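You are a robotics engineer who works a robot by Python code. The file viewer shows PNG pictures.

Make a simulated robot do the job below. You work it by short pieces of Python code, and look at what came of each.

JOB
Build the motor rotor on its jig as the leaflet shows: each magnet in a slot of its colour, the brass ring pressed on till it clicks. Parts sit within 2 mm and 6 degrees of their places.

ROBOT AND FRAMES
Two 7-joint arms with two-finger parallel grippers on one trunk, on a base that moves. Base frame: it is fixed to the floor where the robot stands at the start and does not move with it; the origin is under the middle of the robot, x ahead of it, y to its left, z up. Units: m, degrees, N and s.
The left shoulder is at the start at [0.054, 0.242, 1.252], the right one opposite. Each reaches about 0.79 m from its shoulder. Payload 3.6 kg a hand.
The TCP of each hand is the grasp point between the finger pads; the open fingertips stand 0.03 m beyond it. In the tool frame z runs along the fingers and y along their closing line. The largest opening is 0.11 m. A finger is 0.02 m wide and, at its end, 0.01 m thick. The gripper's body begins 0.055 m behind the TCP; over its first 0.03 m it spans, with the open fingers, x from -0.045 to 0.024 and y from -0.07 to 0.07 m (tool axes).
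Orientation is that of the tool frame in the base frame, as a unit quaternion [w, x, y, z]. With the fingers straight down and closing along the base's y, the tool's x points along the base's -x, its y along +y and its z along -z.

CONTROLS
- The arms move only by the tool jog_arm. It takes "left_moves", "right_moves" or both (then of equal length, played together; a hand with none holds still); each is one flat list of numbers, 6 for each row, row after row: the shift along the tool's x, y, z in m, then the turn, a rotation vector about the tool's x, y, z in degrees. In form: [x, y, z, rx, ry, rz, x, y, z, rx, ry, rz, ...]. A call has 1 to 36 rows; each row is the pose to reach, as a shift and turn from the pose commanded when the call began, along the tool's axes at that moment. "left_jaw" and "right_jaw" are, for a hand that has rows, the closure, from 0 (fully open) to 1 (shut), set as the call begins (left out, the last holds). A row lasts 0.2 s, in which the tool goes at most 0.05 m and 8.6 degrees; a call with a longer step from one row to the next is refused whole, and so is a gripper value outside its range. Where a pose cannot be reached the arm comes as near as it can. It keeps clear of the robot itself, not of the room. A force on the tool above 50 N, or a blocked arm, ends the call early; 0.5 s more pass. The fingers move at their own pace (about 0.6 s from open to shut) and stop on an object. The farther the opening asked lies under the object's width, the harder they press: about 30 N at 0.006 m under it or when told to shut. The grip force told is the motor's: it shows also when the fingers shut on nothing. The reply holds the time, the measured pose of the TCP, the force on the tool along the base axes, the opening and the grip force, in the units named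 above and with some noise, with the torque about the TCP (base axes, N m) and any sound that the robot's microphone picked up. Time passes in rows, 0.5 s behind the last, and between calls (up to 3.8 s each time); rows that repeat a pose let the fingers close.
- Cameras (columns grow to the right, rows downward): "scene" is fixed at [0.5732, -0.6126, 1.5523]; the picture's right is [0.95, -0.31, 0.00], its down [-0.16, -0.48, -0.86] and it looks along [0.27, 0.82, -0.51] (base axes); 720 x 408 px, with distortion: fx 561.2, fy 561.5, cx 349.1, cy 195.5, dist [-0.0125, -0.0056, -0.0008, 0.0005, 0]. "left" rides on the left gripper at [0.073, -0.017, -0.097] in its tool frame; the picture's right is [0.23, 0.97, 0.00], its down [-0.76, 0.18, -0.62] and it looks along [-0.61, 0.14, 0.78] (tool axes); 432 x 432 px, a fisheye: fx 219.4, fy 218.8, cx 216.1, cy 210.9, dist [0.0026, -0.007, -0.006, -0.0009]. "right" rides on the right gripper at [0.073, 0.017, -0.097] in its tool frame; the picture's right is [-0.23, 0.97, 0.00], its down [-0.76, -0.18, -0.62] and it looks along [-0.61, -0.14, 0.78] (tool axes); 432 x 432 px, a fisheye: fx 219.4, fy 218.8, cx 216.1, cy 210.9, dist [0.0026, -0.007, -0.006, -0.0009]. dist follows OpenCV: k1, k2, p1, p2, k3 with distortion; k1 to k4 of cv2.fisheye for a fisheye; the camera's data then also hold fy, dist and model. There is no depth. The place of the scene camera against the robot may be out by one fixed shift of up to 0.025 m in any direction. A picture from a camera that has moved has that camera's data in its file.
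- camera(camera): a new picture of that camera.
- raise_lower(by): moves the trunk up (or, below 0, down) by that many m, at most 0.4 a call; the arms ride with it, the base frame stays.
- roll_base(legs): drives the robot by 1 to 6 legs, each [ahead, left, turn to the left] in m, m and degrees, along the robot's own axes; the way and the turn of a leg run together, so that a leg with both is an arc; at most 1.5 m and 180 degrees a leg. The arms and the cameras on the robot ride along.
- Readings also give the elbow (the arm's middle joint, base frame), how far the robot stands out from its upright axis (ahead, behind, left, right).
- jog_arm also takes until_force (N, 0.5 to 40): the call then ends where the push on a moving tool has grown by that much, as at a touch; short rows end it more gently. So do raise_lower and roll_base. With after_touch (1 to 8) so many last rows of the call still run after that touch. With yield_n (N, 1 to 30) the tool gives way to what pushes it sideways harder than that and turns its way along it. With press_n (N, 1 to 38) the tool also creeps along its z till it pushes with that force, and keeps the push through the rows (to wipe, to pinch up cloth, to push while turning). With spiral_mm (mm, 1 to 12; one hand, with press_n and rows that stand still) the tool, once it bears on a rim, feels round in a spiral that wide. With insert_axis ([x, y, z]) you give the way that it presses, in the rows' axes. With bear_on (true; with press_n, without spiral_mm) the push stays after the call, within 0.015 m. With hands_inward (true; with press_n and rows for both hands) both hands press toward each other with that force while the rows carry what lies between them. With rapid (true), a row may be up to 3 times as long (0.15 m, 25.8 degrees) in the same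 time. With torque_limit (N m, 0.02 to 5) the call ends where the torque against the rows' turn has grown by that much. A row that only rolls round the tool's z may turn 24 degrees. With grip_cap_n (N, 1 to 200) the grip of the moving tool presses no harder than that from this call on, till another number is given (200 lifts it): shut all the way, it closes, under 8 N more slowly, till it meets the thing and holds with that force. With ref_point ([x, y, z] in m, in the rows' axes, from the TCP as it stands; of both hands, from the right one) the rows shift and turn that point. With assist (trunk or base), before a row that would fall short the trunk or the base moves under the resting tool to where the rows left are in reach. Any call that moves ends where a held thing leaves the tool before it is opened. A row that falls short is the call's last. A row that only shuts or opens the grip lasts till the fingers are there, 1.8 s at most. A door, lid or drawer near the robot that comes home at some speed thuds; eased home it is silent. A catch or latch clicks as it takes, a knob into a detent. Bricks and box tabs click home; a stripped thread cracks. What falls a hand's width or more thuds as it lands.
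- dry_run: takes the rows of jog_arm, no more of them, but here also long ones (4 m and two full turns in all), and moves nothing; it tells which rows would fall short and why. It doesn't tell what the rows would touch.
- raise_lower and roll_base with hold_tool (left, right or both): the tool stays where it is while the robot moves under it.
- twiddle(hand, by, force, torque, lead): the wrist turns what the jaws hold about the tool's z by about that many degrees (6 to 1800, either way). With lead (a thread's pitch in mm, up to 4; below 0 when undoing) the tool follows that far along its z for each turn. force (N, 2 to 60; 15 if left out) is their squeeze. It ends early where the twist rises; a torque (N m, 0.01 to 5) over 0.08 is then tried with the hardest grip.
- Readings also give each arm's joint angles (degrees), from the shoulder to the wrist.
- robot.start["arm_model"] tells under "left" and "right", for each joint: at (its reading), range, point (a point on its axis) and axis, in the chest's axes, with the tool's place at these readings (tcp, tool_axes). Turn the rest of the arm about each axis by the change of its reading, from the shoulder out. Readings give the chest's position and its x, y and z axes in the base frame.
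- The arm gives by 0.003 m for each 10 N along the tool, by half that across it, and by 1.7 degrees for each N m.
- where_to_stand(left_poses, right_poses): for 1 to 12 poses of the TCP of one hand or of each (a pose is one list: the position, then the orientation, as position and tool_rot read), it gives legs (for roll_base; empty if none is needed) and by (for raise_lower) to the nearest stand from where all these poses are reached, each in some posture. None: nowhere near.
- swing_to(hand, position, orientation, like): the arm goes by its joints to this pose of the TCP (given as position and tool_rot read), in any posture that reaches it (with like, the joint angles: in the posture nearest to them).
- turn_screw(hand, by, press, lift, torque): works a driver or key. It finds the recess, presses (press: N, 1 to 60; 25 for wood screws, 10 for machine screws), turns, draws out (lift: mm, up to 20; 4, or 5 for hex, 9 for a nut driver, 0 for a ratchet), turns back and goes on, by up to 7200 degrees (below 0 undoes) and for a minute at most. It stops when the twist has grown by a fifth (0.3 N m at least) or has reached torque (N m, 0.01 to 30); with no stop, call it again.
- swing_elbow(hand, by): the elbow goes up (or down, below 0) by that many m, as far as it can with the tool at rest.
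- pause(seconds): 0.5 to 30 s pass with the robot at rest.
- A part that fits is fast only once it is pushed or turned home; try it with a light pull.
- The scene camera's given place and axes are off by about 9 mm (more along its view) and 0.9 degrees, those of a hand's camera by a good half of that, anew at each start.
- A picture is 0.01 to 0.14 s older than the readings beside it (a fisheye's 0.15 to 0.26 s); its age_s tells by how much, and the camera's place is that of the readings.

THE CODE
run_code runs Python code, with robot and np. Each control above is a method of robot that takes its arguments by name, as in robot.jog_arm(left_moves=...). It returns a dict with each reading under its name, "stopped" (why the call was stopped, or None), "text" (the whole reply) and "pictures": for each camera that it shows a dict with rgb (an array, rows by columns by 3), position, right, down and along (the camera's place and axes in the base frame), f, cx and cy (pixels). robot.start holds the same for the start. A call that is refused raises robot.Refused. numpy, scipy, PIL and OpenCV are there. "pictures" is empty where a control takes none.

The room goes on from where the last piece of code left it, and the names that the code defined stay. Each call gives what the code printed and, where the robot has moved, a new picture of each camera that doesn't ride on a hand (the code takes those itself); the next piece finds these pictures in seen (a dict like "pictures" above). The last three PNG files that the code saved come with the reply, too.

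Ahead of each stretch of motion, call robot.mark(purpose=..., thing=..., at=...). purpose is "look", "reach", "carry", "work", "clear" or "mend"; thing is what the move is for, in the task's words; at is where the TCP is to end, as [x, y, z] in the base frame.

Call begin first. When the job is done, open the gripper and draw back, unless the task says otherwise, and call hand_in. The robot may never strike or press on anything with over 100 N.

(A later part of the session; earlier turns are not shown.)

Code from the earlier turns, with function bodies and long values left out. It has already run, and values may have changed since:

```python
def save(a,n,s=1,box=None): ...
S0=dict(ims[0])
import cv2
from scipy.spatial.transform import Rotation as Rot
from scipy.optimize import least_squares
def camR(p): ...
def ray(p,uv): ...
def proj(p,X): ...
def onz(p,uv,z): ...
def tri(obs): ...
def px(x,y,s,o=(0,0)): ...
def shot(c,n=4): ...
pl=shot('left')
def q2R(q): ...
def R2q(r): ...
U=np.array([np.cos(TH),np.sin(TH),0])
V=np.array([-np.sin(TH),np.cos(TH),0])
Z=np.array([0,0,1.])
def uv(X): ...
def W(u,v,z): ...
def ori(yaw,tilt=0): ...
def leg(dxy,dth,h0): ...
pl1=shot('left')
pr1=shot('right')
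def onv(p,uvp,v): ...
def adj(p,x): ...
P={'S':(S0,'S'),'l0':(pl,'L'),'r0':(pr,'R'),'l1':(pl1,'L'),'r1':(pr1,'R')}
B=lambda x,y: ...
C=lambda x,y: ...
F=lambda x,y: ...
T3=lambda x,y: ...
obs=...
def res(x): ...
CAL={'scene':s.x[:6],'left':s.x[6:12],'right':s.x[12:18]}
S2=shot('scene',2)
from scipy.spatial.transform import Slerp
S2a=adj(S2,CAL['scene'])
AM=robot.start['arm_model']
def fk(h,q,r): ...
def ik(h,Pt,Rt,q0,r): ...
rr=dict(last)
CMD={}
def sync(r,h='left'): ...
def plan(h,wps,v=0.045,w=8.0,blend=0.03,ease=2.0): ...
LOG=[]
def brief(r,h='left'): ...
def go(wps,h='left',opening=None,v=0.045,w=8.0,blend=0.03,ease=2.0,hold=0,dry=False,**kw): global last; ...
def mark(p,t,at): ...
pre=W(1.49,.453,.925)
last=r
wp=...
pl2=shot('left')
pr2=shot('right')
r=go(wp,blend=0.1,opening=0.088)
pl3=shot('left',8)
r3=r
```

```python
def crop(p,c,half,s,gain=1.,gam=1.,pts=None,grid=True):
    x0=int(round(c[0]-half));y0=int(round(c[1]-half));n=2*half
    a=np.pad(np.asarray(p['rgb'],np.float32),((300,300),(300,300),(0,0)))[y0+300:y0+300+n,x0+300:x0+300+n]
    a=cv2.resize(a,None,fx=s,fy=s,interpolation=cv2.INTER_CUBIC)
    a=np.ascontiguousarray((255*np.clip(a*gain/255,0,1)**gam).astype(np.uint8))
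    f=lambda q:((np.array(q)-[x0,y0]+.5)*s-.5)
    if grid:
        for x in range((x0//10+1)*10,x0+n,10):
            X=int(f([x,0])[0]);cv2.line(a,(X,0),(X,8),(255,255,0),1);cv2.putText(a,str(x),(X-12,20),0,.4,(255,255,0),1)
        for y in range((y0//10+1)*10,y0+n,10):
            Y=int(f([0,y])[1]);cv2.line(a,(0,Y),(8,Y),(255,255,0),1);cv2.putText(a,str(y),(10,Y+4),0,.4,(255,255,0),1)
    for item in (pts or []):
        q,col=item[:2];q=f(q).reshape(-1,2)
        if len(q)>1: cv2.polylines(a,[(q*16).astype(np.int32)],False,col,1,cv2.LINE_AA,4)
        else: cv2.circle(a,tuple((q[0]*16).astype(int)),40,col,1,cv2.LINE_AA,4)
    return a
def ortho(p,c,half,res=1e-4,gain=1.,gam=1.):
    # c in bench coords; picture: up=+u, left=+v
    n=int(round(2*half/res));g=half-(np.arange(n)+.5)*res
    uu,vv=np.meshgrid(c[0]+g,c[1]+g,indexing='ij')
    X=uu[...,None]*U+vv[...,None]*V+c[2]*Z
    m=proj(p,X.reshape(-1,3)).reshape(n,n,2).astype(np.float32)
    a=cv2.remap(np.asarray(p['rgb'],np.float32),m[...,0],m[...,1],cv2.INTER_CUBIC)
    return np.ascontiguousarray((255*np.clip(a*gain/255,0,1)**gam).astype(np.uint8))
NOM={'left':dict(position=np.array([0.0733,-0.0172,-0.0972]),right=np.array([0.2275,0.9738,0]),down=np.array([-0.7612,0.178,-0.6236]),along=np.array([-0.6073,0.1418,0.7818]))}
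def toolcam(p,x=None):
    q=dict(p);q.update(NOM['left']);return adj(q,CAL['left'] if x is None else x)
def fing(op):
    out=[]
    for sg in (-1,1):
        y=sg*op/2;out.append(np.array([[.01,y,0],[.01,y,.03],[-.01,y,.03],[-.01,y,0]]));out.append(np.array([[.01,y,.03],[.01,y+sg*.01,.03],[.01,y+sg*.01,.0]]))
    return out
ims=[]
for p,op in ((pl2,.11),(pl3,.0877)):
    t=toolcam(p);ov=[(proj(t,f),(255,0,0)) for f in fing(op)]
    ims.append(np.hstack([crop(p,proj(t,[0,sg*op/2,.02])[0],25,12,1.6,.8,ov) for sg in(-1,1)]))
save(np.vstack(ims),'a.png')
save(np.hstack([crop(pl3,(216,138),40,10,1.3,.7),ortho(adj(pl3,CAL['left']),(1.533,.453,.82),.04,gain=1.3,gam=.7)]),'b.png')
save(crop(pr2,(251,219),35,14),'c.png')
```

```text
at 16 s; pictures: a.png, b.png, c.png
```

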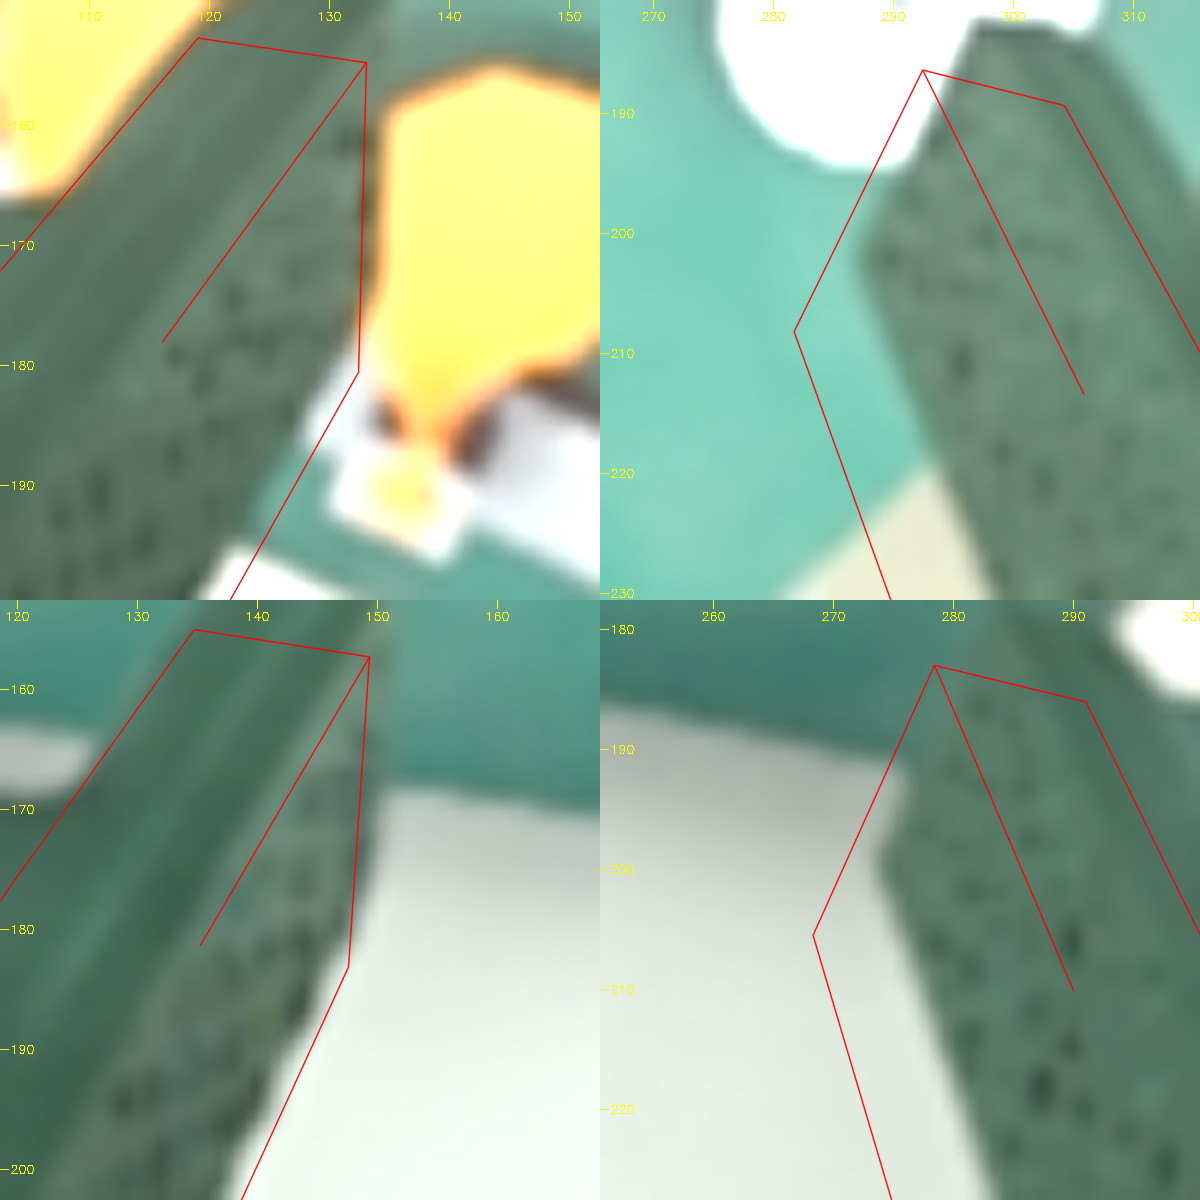

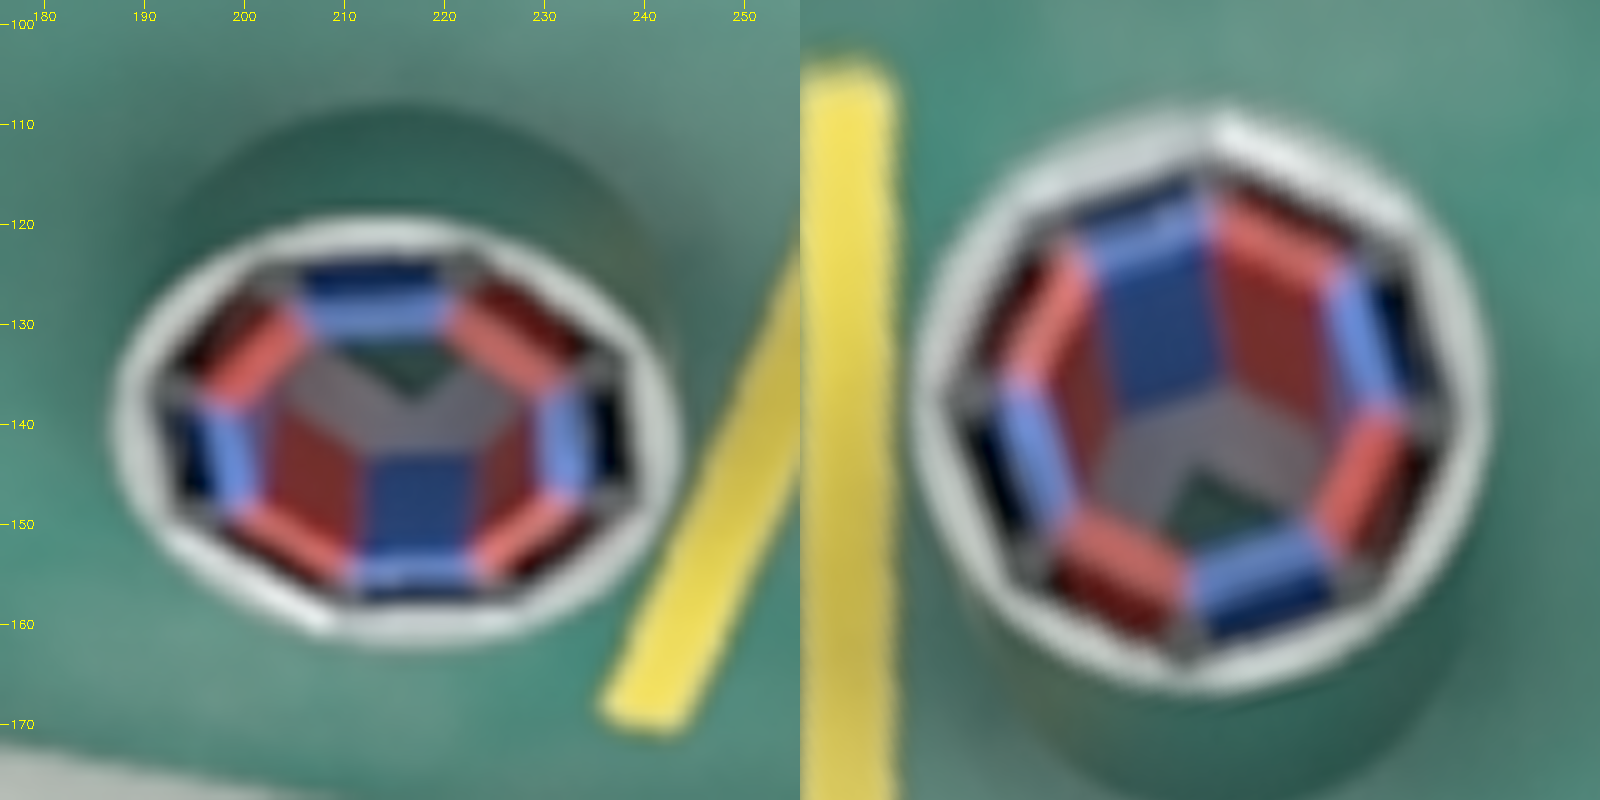

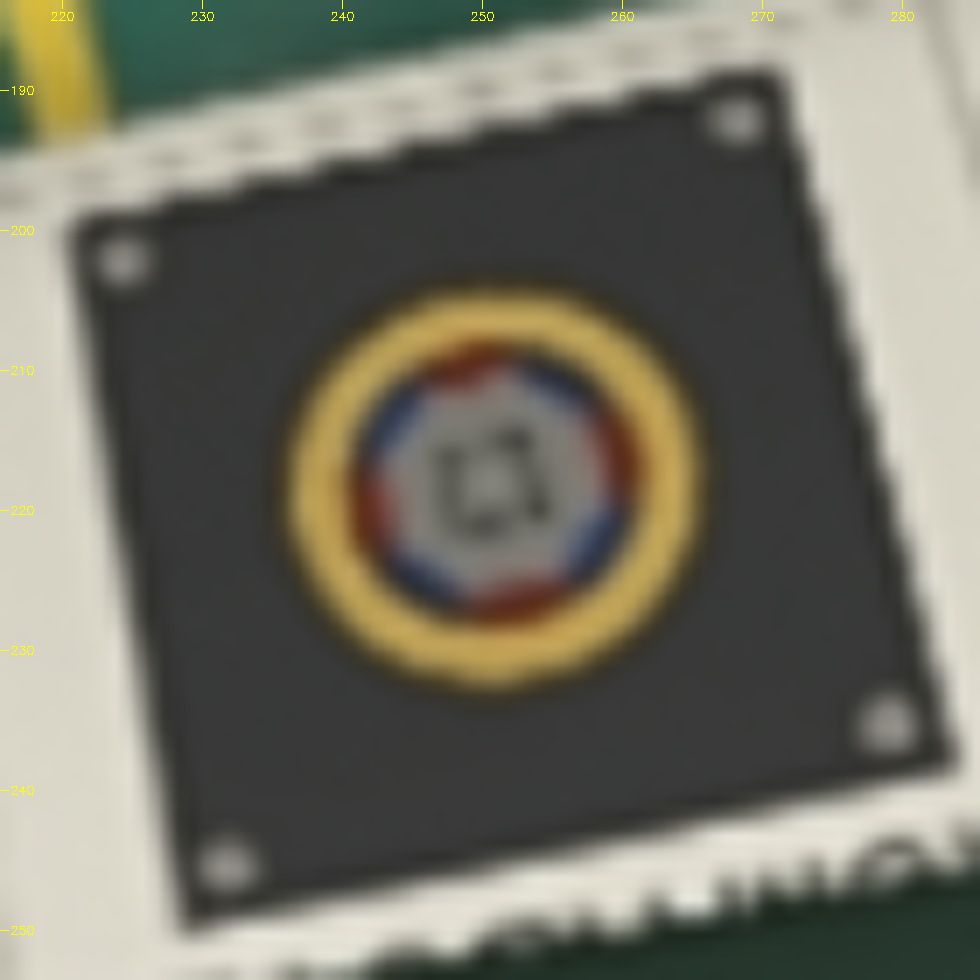

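```python
save(np.vstack([np.hstack([crop(p,c,32,11,1.8,1.) for c in cs]) for p,cs in ((pl,((120,172),(303,206))),(pl3,((138,174),(290,203))))]),'a.png')
```

```text
at 16 s; pictures: a.png
```

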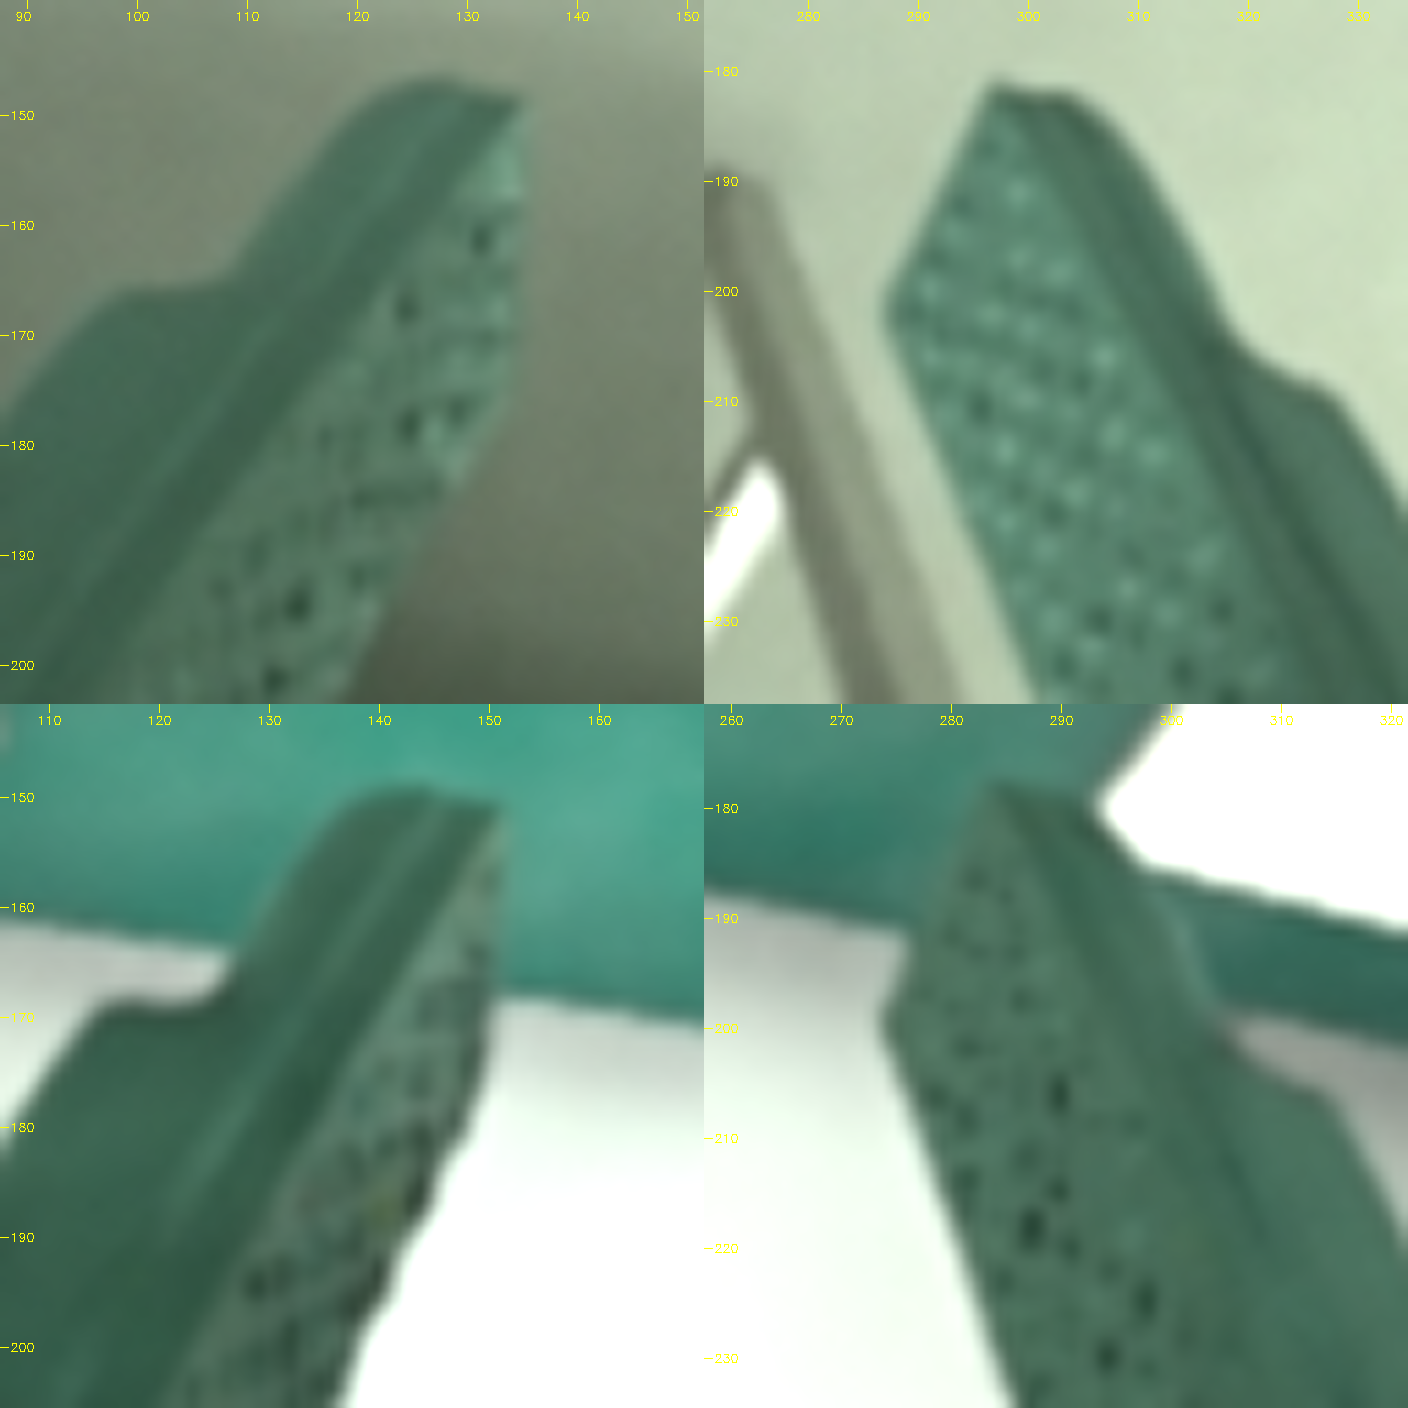

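```python
def cent(p,c,r=4,it=4):
    g=np.asarray(p['rgb'],float).min(2);c=np.array(c,float)
    yy,xx=np.mgrid[:g.shape[0],:g.shape[1]]
    for i in range(it):
        m=np.hypot(xx-c[0],yy-c[1])<=r;lo=np.percentile(g[m],35);hi=g[m].max()
        w=np.clip(g-(lo+.25*(hi-lo)),0,.5*(hi-lo))*m;c=np.array([(w*xx).sum(),(w*yy).sum()])/w.sum()
    return c
P.update({'l2':(pl2,'L'),'r2':(pr2,'R'),'l3':(pl3,'L')})
for n,c in dict(j1=(182,211),j2=(92,282),j3=(138,398),j4=(232,342),lj2=(826,164),lj4=(1167,176)).items(): obs[n]['r2']=cent(pr2,T3(*c))
for n in ('j1','j2','j3','j4','lj1','lj2','lj3','lj4'): obs[n]['r1']=cent(pr1,obs[n]['r1'])
for n,a,b in (('p1',(529,442),(624,164)),('p2',(644,504),(753,243)),('p3',(581,594),(670,359)),('p4',(474,541),(545,287))):
    obs[n]={'l1':cent(pl1,T3(*a),5),'l2':cent(pl2,T3(*b),5)}
obs['core'].update(l2=T3(52,579),r2=T3(1246,605),l3=np.array([215.2,142.3]))
obs['blue1'].update(l2=T3(65,482));obs['hub']['l2']=T3(949,387);obs['lf']['r2']=T3(1160,478);obs['rk1']['r2']=T3(499,275)
obs['peg']['r2']=T3(146,313);obs['ring']['r2']=T3(279,196)
obs['yend']={'l2':T3(101,628),'l3':np.array([239.3,170.2])}
names=list(obs)
FP=[(.11,-1,1,(135.3,148.3)),(.11,-1,-1,(134.3,174.3)),(.11,1,1,(296.8,180.7)),(.11,1,-1,(286.6,202.0)),
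    (.0877,-1,1,(151.7,150.6)),(.0877,-1,-1,(149.8,176.0)),(.0877,1,1,(283.2,177.4)),(.0877,1,-1,(273.4,199.3))]
def fres(xl,hw,dz,dy):
    t=toolcam(pl,xl);return np.concatenate([proj(t,[sx*hw,sy*(op/2+dy),.03+dz])[0]-c for op,sy,sx,c in FP])
def res(x):
    c={'S':x[:6],'L':x[6:12],'R':x[12:18]};out=[x[:3]/.015,x[3:6]/.01,x[6:9]/.003,x[9:12]/.005,x[12:15]/.003,x[15:18]/.005]
    Q={k:adj(p,c[t]) for k,(p,t) in P.items()}
    for i,n in enumerate(names):
        for k,u_ in obs[n].items(): out.append((proj(Q[k],x[18+3*i:21+3*i])[0]-u_)/(.6 if n!='leg' else 2))
    out+=[fres(c['L'],*x[-3:])/.4,[(x[-3]-.01)/.001,x[-2]/.0007,x[-1]/.0004]]
    return np.concatenate(out)
x0=np.r_[np.zeros(18),np.concatenate([tri([(P[k][0],u_) for k,u_ in obs[n].items()])[0] for n in names]),.01,0,0]
s=least_squares(res,x0,loss='soft_l1');print(s.cost,s.x[:18].reshape(3,6),s.x[-3:],fres(s.x[6:12],*s.x[-3:]))
print('sd',np.sqrt(np.diag(np.linalg.inv(s.jac.T@s.jac)))[6:12])
CAL={'scene':s.x[:6],'left':s.x[6:12],'right':s.x[12:18]}
PT={n:uv(s.x[18+3*i:21+3*i]) for i,n in enumerate(names)}
for n in names: print(n,PT[n])
q=adj(pl3,CAL['left']);c=PT['core'];th=np.linspace(0,2*np.pi,60)
def circ(c,r,z): return W(c[0],c[1],z)+r*np.cos(th)[:,None]*U+r*np.sin(th)[:,None]*V
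save(crop(pl3,(216,138),40,12,1.3,.7,[(proj(q,circ(c,.029,c[2])),(255,0,0)),(proj(q,circ(c,.029,.798)),(255,255,0))]),'a.png')
```

```text
22.47534942086676 [[ 0.0122 -0.0131 -0.0154  0.0086  0.0044 -0.0121]
 [ 0.      0.0027  0.0027 -0.0016 -0.0026  0.0053]
 [-0.0013  0.0037  0.0012 -0.0072 -0.0002  0.0016]] [ 0.0096 -0.0001  0.0005] [ 0.0126 -0.1116  0.0836 -0.7388  0.1836  0.175  -0.0179  0.2148  0.0646  0.074  -0.011   0.1116 -0.1555 -0.0742 -0.2326  0.0807]
sd [0.0005 0.0007 0.0016 0.0036 0.0029 0.0018]
j1 [ 1.0762 -0.2934  0.8137]
j2 [ 1.0765 -0.3878  0.8143]
j3 [ 1.1717 -0.3882  0.8134]
j4 [ 1.1709 -0.2931  0.813 ]
peg [ 1.1244 -0.3404  0.824 ]
ring [ 1.102  -0.2286  0.8087]
y1 [ 1.0264 -0.0815  0.7973]
y2 [1.0221 0.4915 0.7999]
rk1 [ 1.1977 -0.1223  0.8026]
lj1 [1.0717 0.0591 0.8103]
lj2 [1.1732 0.0611 0.8078]
lj3 [1.0708 0.2955 0.8087]
lj4 [1.1721 0.2986 0.8064]
lf [1.4025 0.3074 0.8006]
b1 [1.1804 0.3798 0.82  ]
b2 [1.1331 0.3795 0.8206]
core [1.5397 0.4518 0.8192]
blue1 [1.3871 0.506  0.8607]
disc [1.1918 0.9816 0.8154]
hub [1.0904 0.9428 0.8232]
corner [1.0155 1.0613 0.8005]
leg [1.0724 1.0153 0.004 ]
p1 [1.0956 0.7424 0.8104]
p2 [1.0948 0.8161 0.8106]
p3 [1.1677 0.8158 0.8128]
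p4 [1.1686 0.7424 0.812 ]
yend [1.5976 0.4949 0.7961]
at 16 s; pictures: a.png
```

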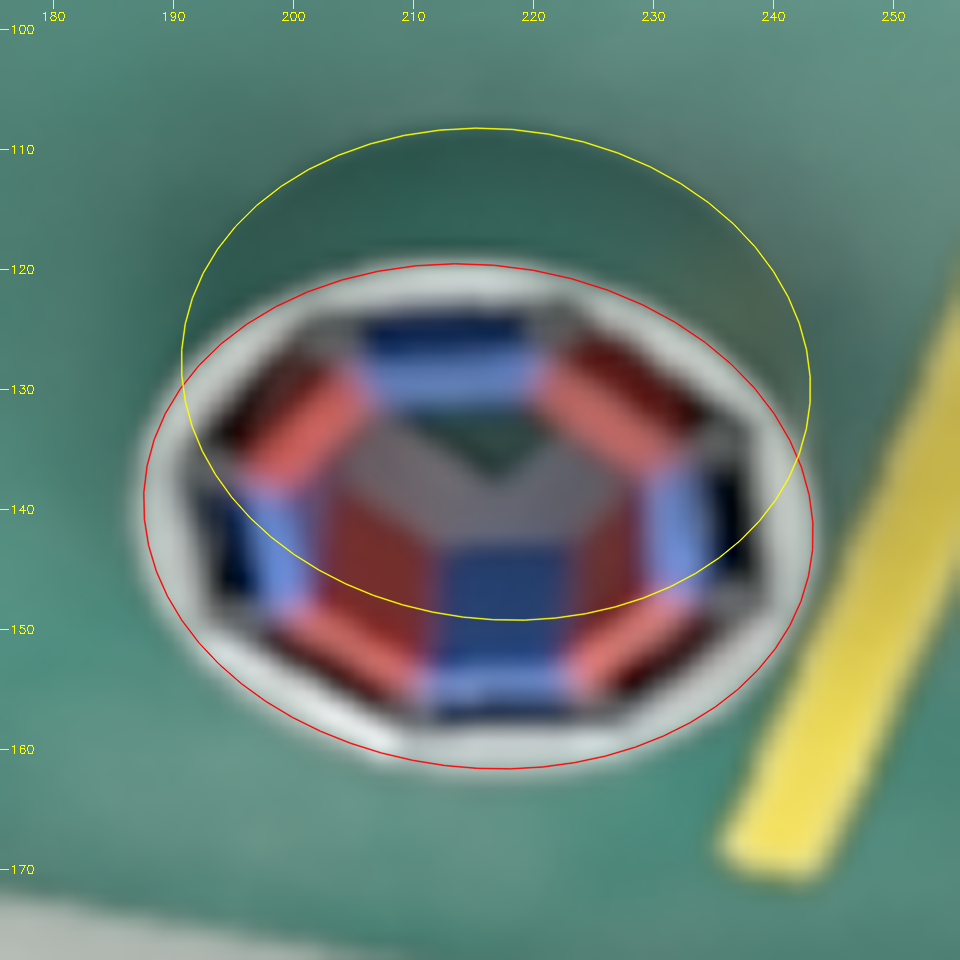

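```python
RN=camR(NOM['left'])
def pose_from_pic(p):
    Rt=Rot.from_matrix(camR(p)@RN.T);return np.array(p['position'])-Rt.apply(NOM['left']['position']),Rt
def meas(r,p):
    a,Ra=pose_from_pic(p);return (a+np.array(r['left_position']))/2,Rot.concatenate([Ra,q2R(r['left_tool_rot'])]).mean()
def blend_sync(r,p,k=0.7):
    a,Ra=meas(r,p);P0,Q0=CMD['left'];CMD['left']=(P0+k*(a-P0),Rot.from_rotvec(k*(Ra*Q0.inv()).as_rotvec())*Q0)
print(uv(pose_from_pic(pl3)[0]))
blend_sync(r3,pl3)
g=W(1.532,.4517,.834);Og=ori(15.3,20)
wp=[(W(1.524,.4517,.875),Og),(g,Og)]
go(wp,dry=True)
mark('reach','rotor core',g)
r=go(wp,v=0.025)
pl4=shot('left',6);r4=r;print(uv(pose_from_pic(pl4)[0]));save(pl4['rgb'],'a.png',3)
```

```text
[1.4892 0.4506 0.9277]
4 every row is in reach
t 18.2 uvz [1.532  0.4525 0.8341] err mm [-0.   0.8  0.1] deg [-0.17 -0.19  0.07] F [ 0.2 -0.3  0. ] open 0.0877 0.0 q [85.0, 9.0, -42.3, 23.1, 63.7, -82.0, 30.7] None ["left joints allow a turn about the tool's z of: [200.0, -150.0]"]
[1.5313 0.4529 0.8336]
at 18 s; pictures: scene, a.png
```

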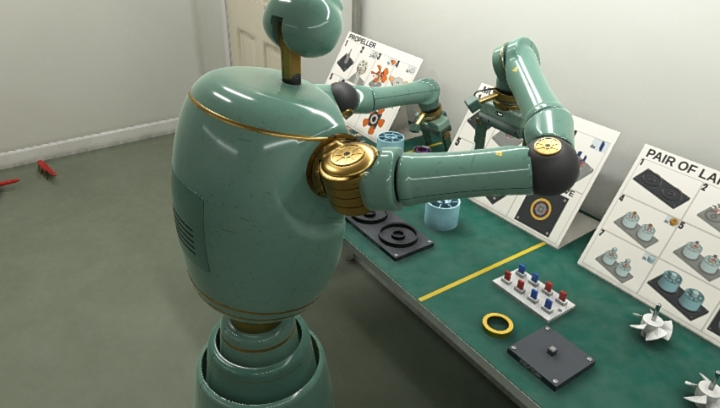

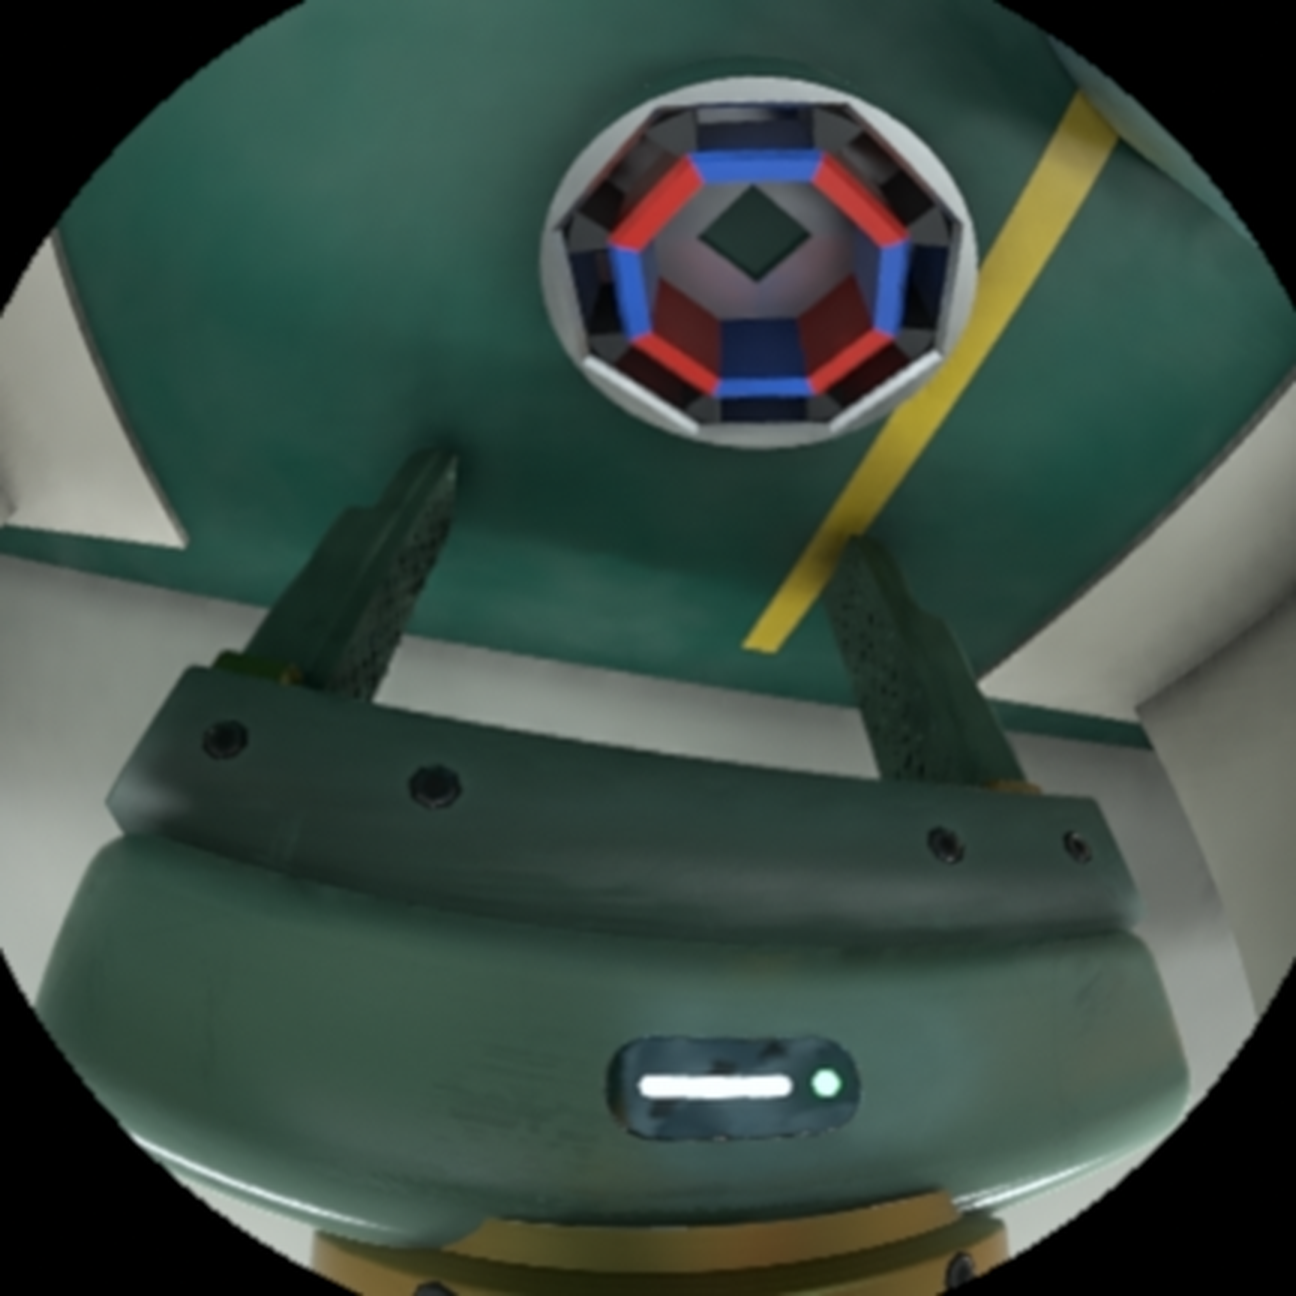

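```python
print(r4['text'])
S4=shot('scene',4);pl4b=shot('left',8)
print(np.abs(pl4b['rgb']-pl4['rgb']).mean())
save(np.hstack([crop(S0,(425,145),35,10),crop(S4,(425,145),35,10)]),'a.png')
q=adj(pl4b,CAL['left'])
rim=[T3(758,76),T3(978,262),T3(762,448),T3(540,262),T3(600,135),T3(918,135),T3(915,388),T3(605,390)]
def fitc(q,pts,z):
    X=uv(onz(q,pts,z));s=least_squares(lambda c:np.hypot(X[:,0]-c[0],X[:,1]-c[1])-c[2],[*X[:,:2].mean(0),.03]);return s.x,s.fun
print(fitc(q,rim,.819));c=fitc(q,rim,.819)[0]
print(uv(tri([(q,T3(759,650)),(adj(pl3,CAL['left']),obs['yend']['l3'])])[0]))
save(ortho(q,(c[0],c[1],.819),.036,.6e-4,1.2,.7),'b.png')
save(crop(pl4b,(253,87),80,8,1.2,.7),'c.png')
```

```text
clock: 18.2
left_position: [1.3583, 0.8407, 0.8341]
left_tool_rot: [0.174, -0.132, 0.976, 0.022]
left_ft_force: [0.3, -0.2, 0.0]
left_torque: [0.0, 0.02, 0.0]
left_opening: 0.0877
left_grasp_force: 0.0
left_joint angles: [85.0, 9.0, -42.3, 23.1, 63.7, -82.0, 30.7]
left_elbow: [1.0136, 0.7595, 1.0396]
right_position: [1.2113, 0.2816, 1.0725]
right_tool_rot: [-0.001, -0.133, 0.991, 0.0]
right_ft_force: [0.0, 0.5, -0.3]
right_torque: [0.03, -0.01, 0.03]
right_opening: 0.1099
right_grasp_force: 0.0
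right_joint angles: [119.3, 51.5, -82.8, 109.1, -122.4, 133.5, -168.7]
right_elbow: [1.1174, 0.0227, 1.1779]
left joints allow a turn about the tool's z of: [200.0, -150.0]
trunk travel left (down, up): [-0.229, 0.534]
robot x, y, heading: [0.7007, 0.392, 15.3]
stands out: [0.778, 0.29, 0.34, 0.536]
chest position: [0.7737, 0.4125, 1.1153]
chest axes: [[0.9404, 0.2595, -0.2196], [-0.266, 0.964, 0.0], [0.2117, 0.0584, 0.9756]]
0.511532695568511
(array([1.4721, 0.4539, 0.0296]), array([-0.0001,  0.0002,  0.0005,  0.0001, -0.0002,  0.0003, -0.0007, -0.0002]))
[1.5919 0.4949 0.8011]
at 18 s; pictures: a.png, b.png, c.png
```

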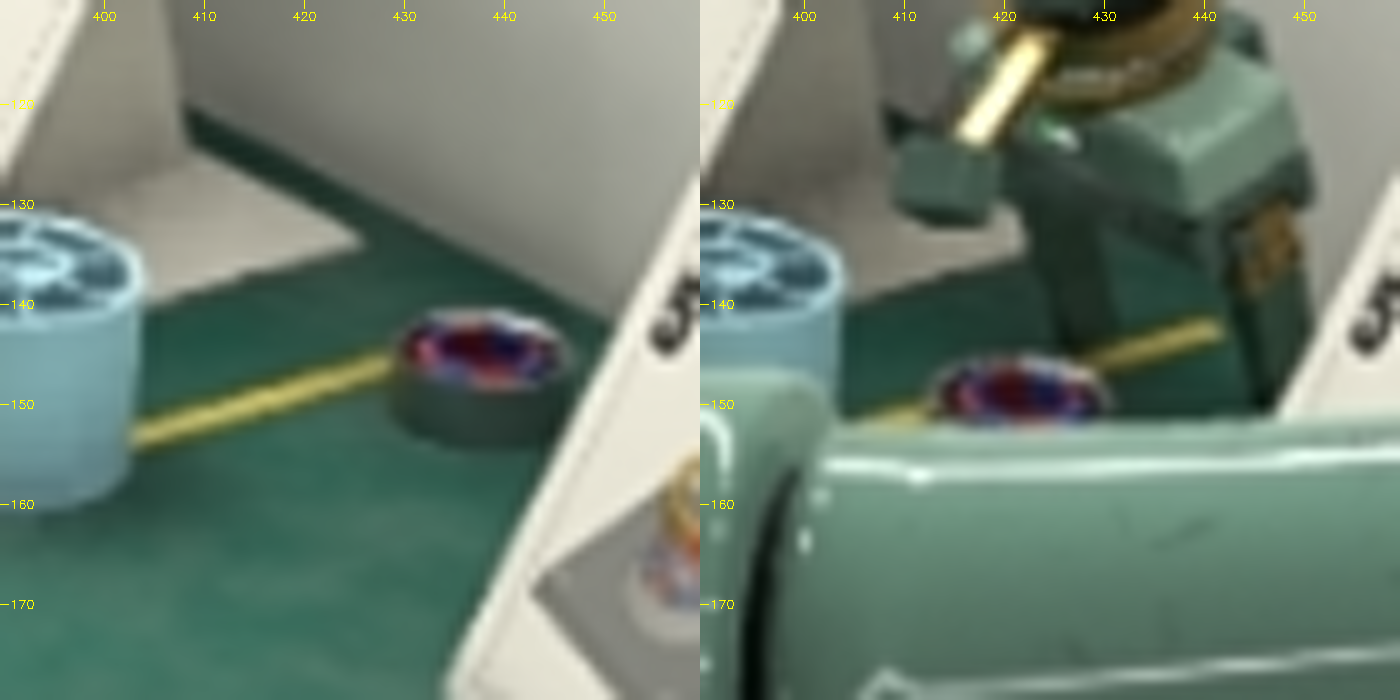

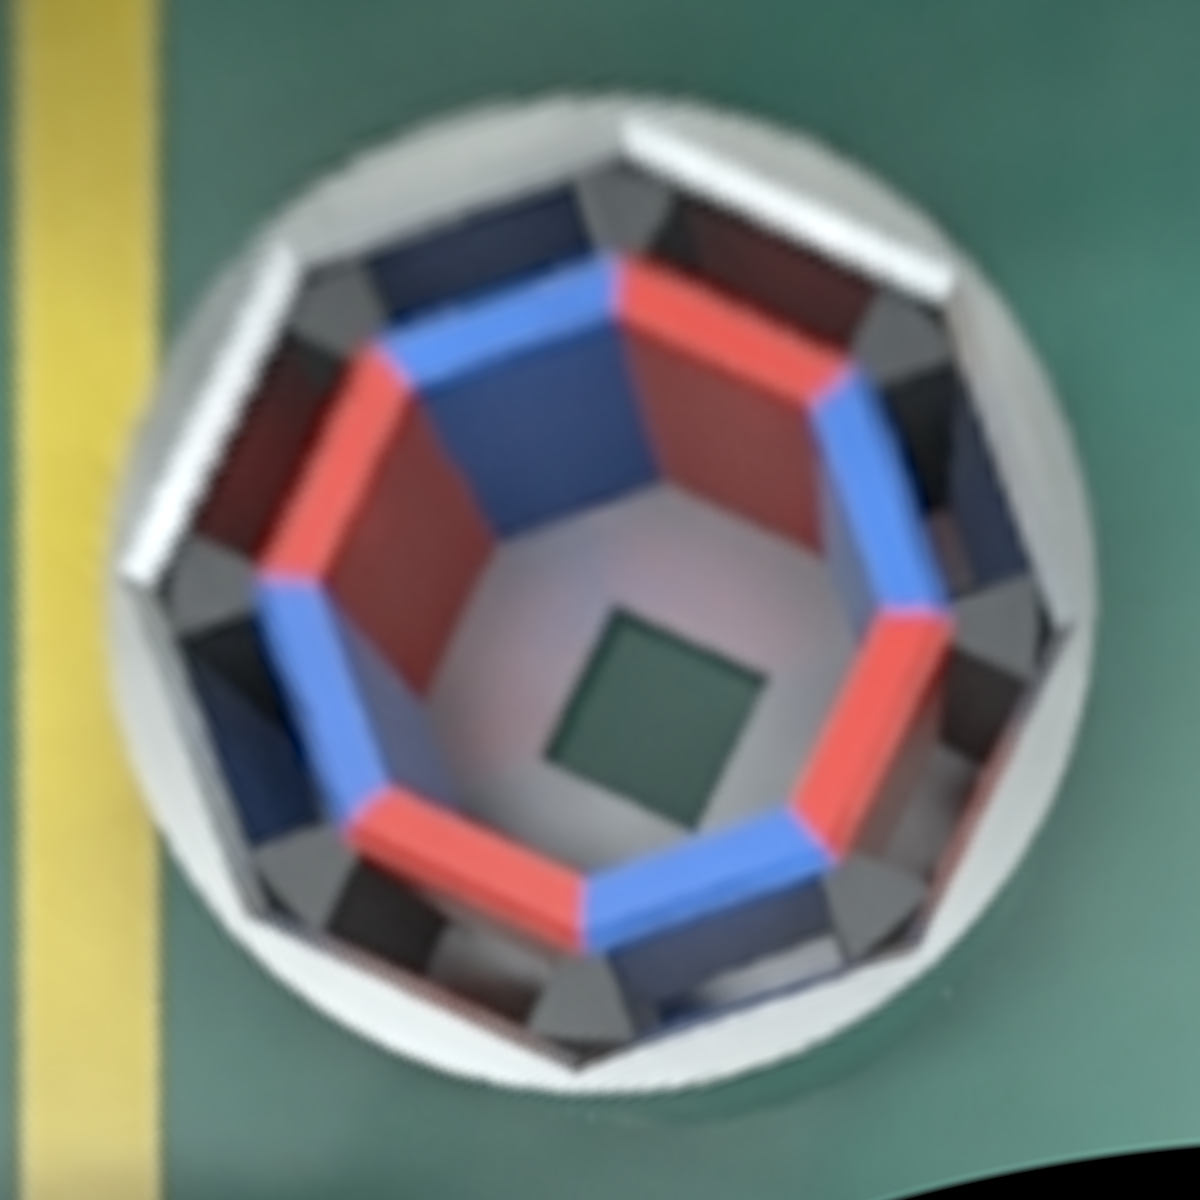

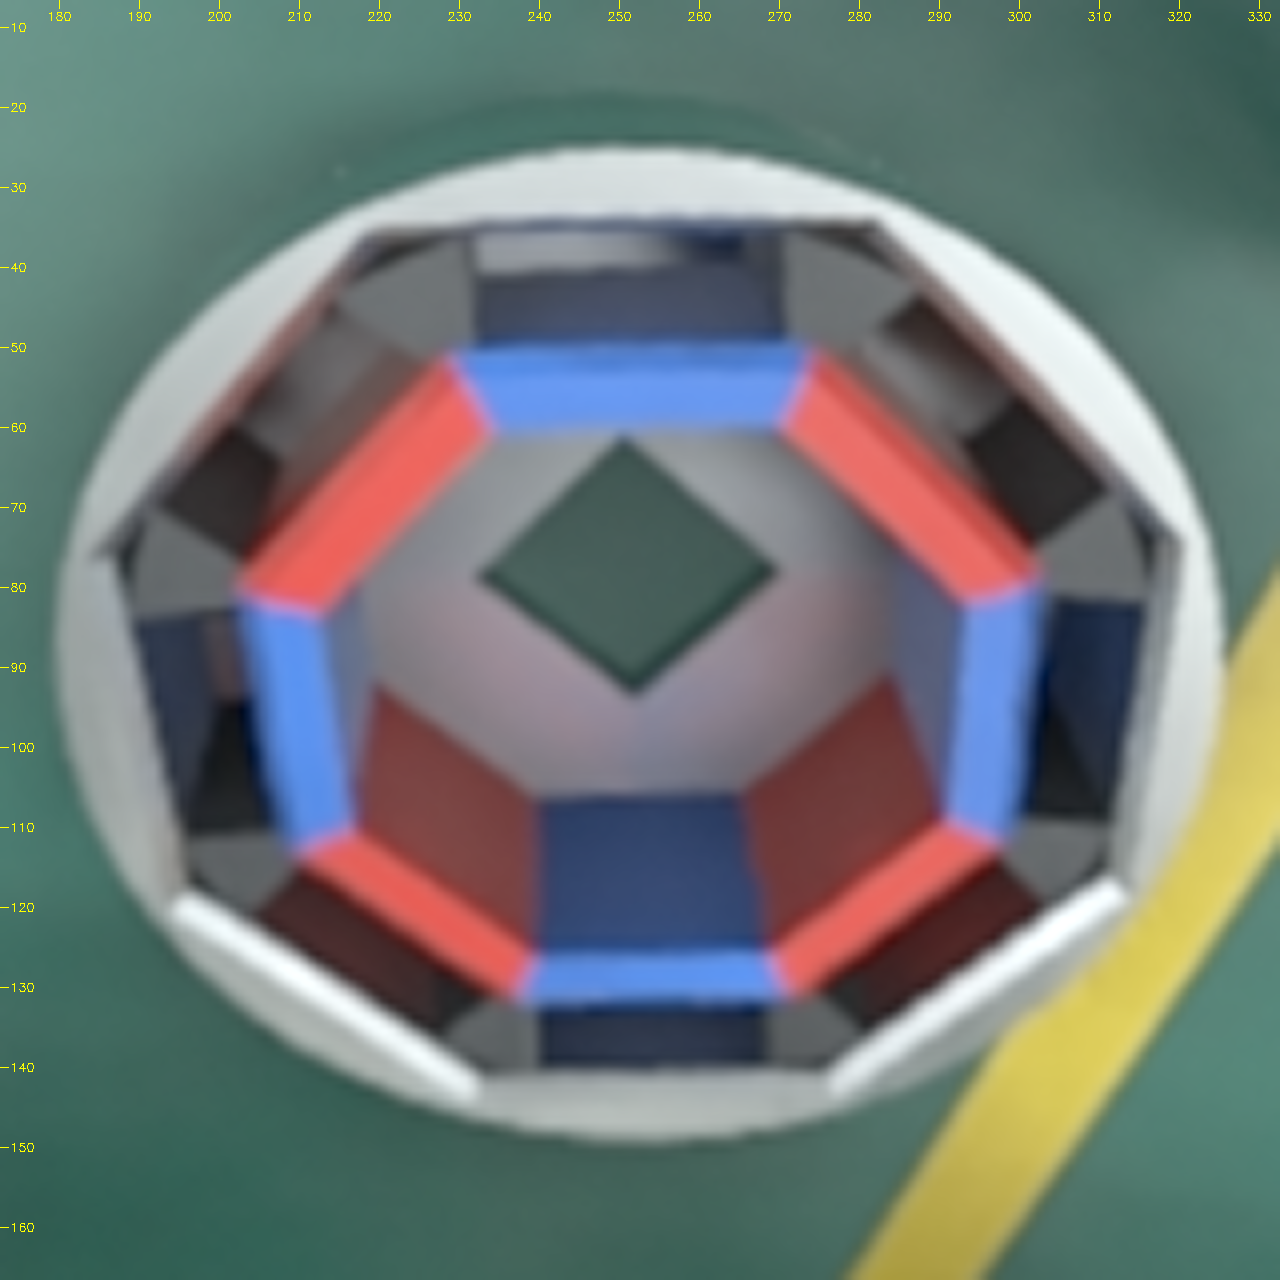

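```python
blend_sync(r4,pl4,.5)
Og=ori(15.3-25.7,5);tip=W(1.4725,.4537,.8045);g=tip-Og.apply([0,0,.03])
wp=[((g+CMD['left'][0])/2+.004*Z,ori(15.3-13,12)),(g,Og)]
go(wp,dry=True)
mark('mend','rotor core',g)
r=go(wp,v=0.02,w=7)
pl5=shot('left',6);r5=r;print(uv(pose_from_pic(pl5)[0]));save(pl5['rgb'],'a.png',3)
save(ortho(adj(pl5,CAL['left']),(1.4721,.4539,.819),.036,.8e-4,1.2,.7),'b.png')
```

```text
6 every row is in reach
t 19.9 uvz [1.4701 0.4558 0.8351] err mm [-0.1  1.   0.7] deg [ 0.24 -0.04 -0.27] F [ 0.8 -0.7  0.9] open 0.0877 0.0 q [80.0, 13.6, -37.4, 37.5, 77.3, -112.1, 20.6] None ["left joints allow a turn about the tool's z of: [190.0, -150.0]"]
[1.4703 0.4553 0.8354]
at 20 s; pictures: scene, a.png, b.png
```

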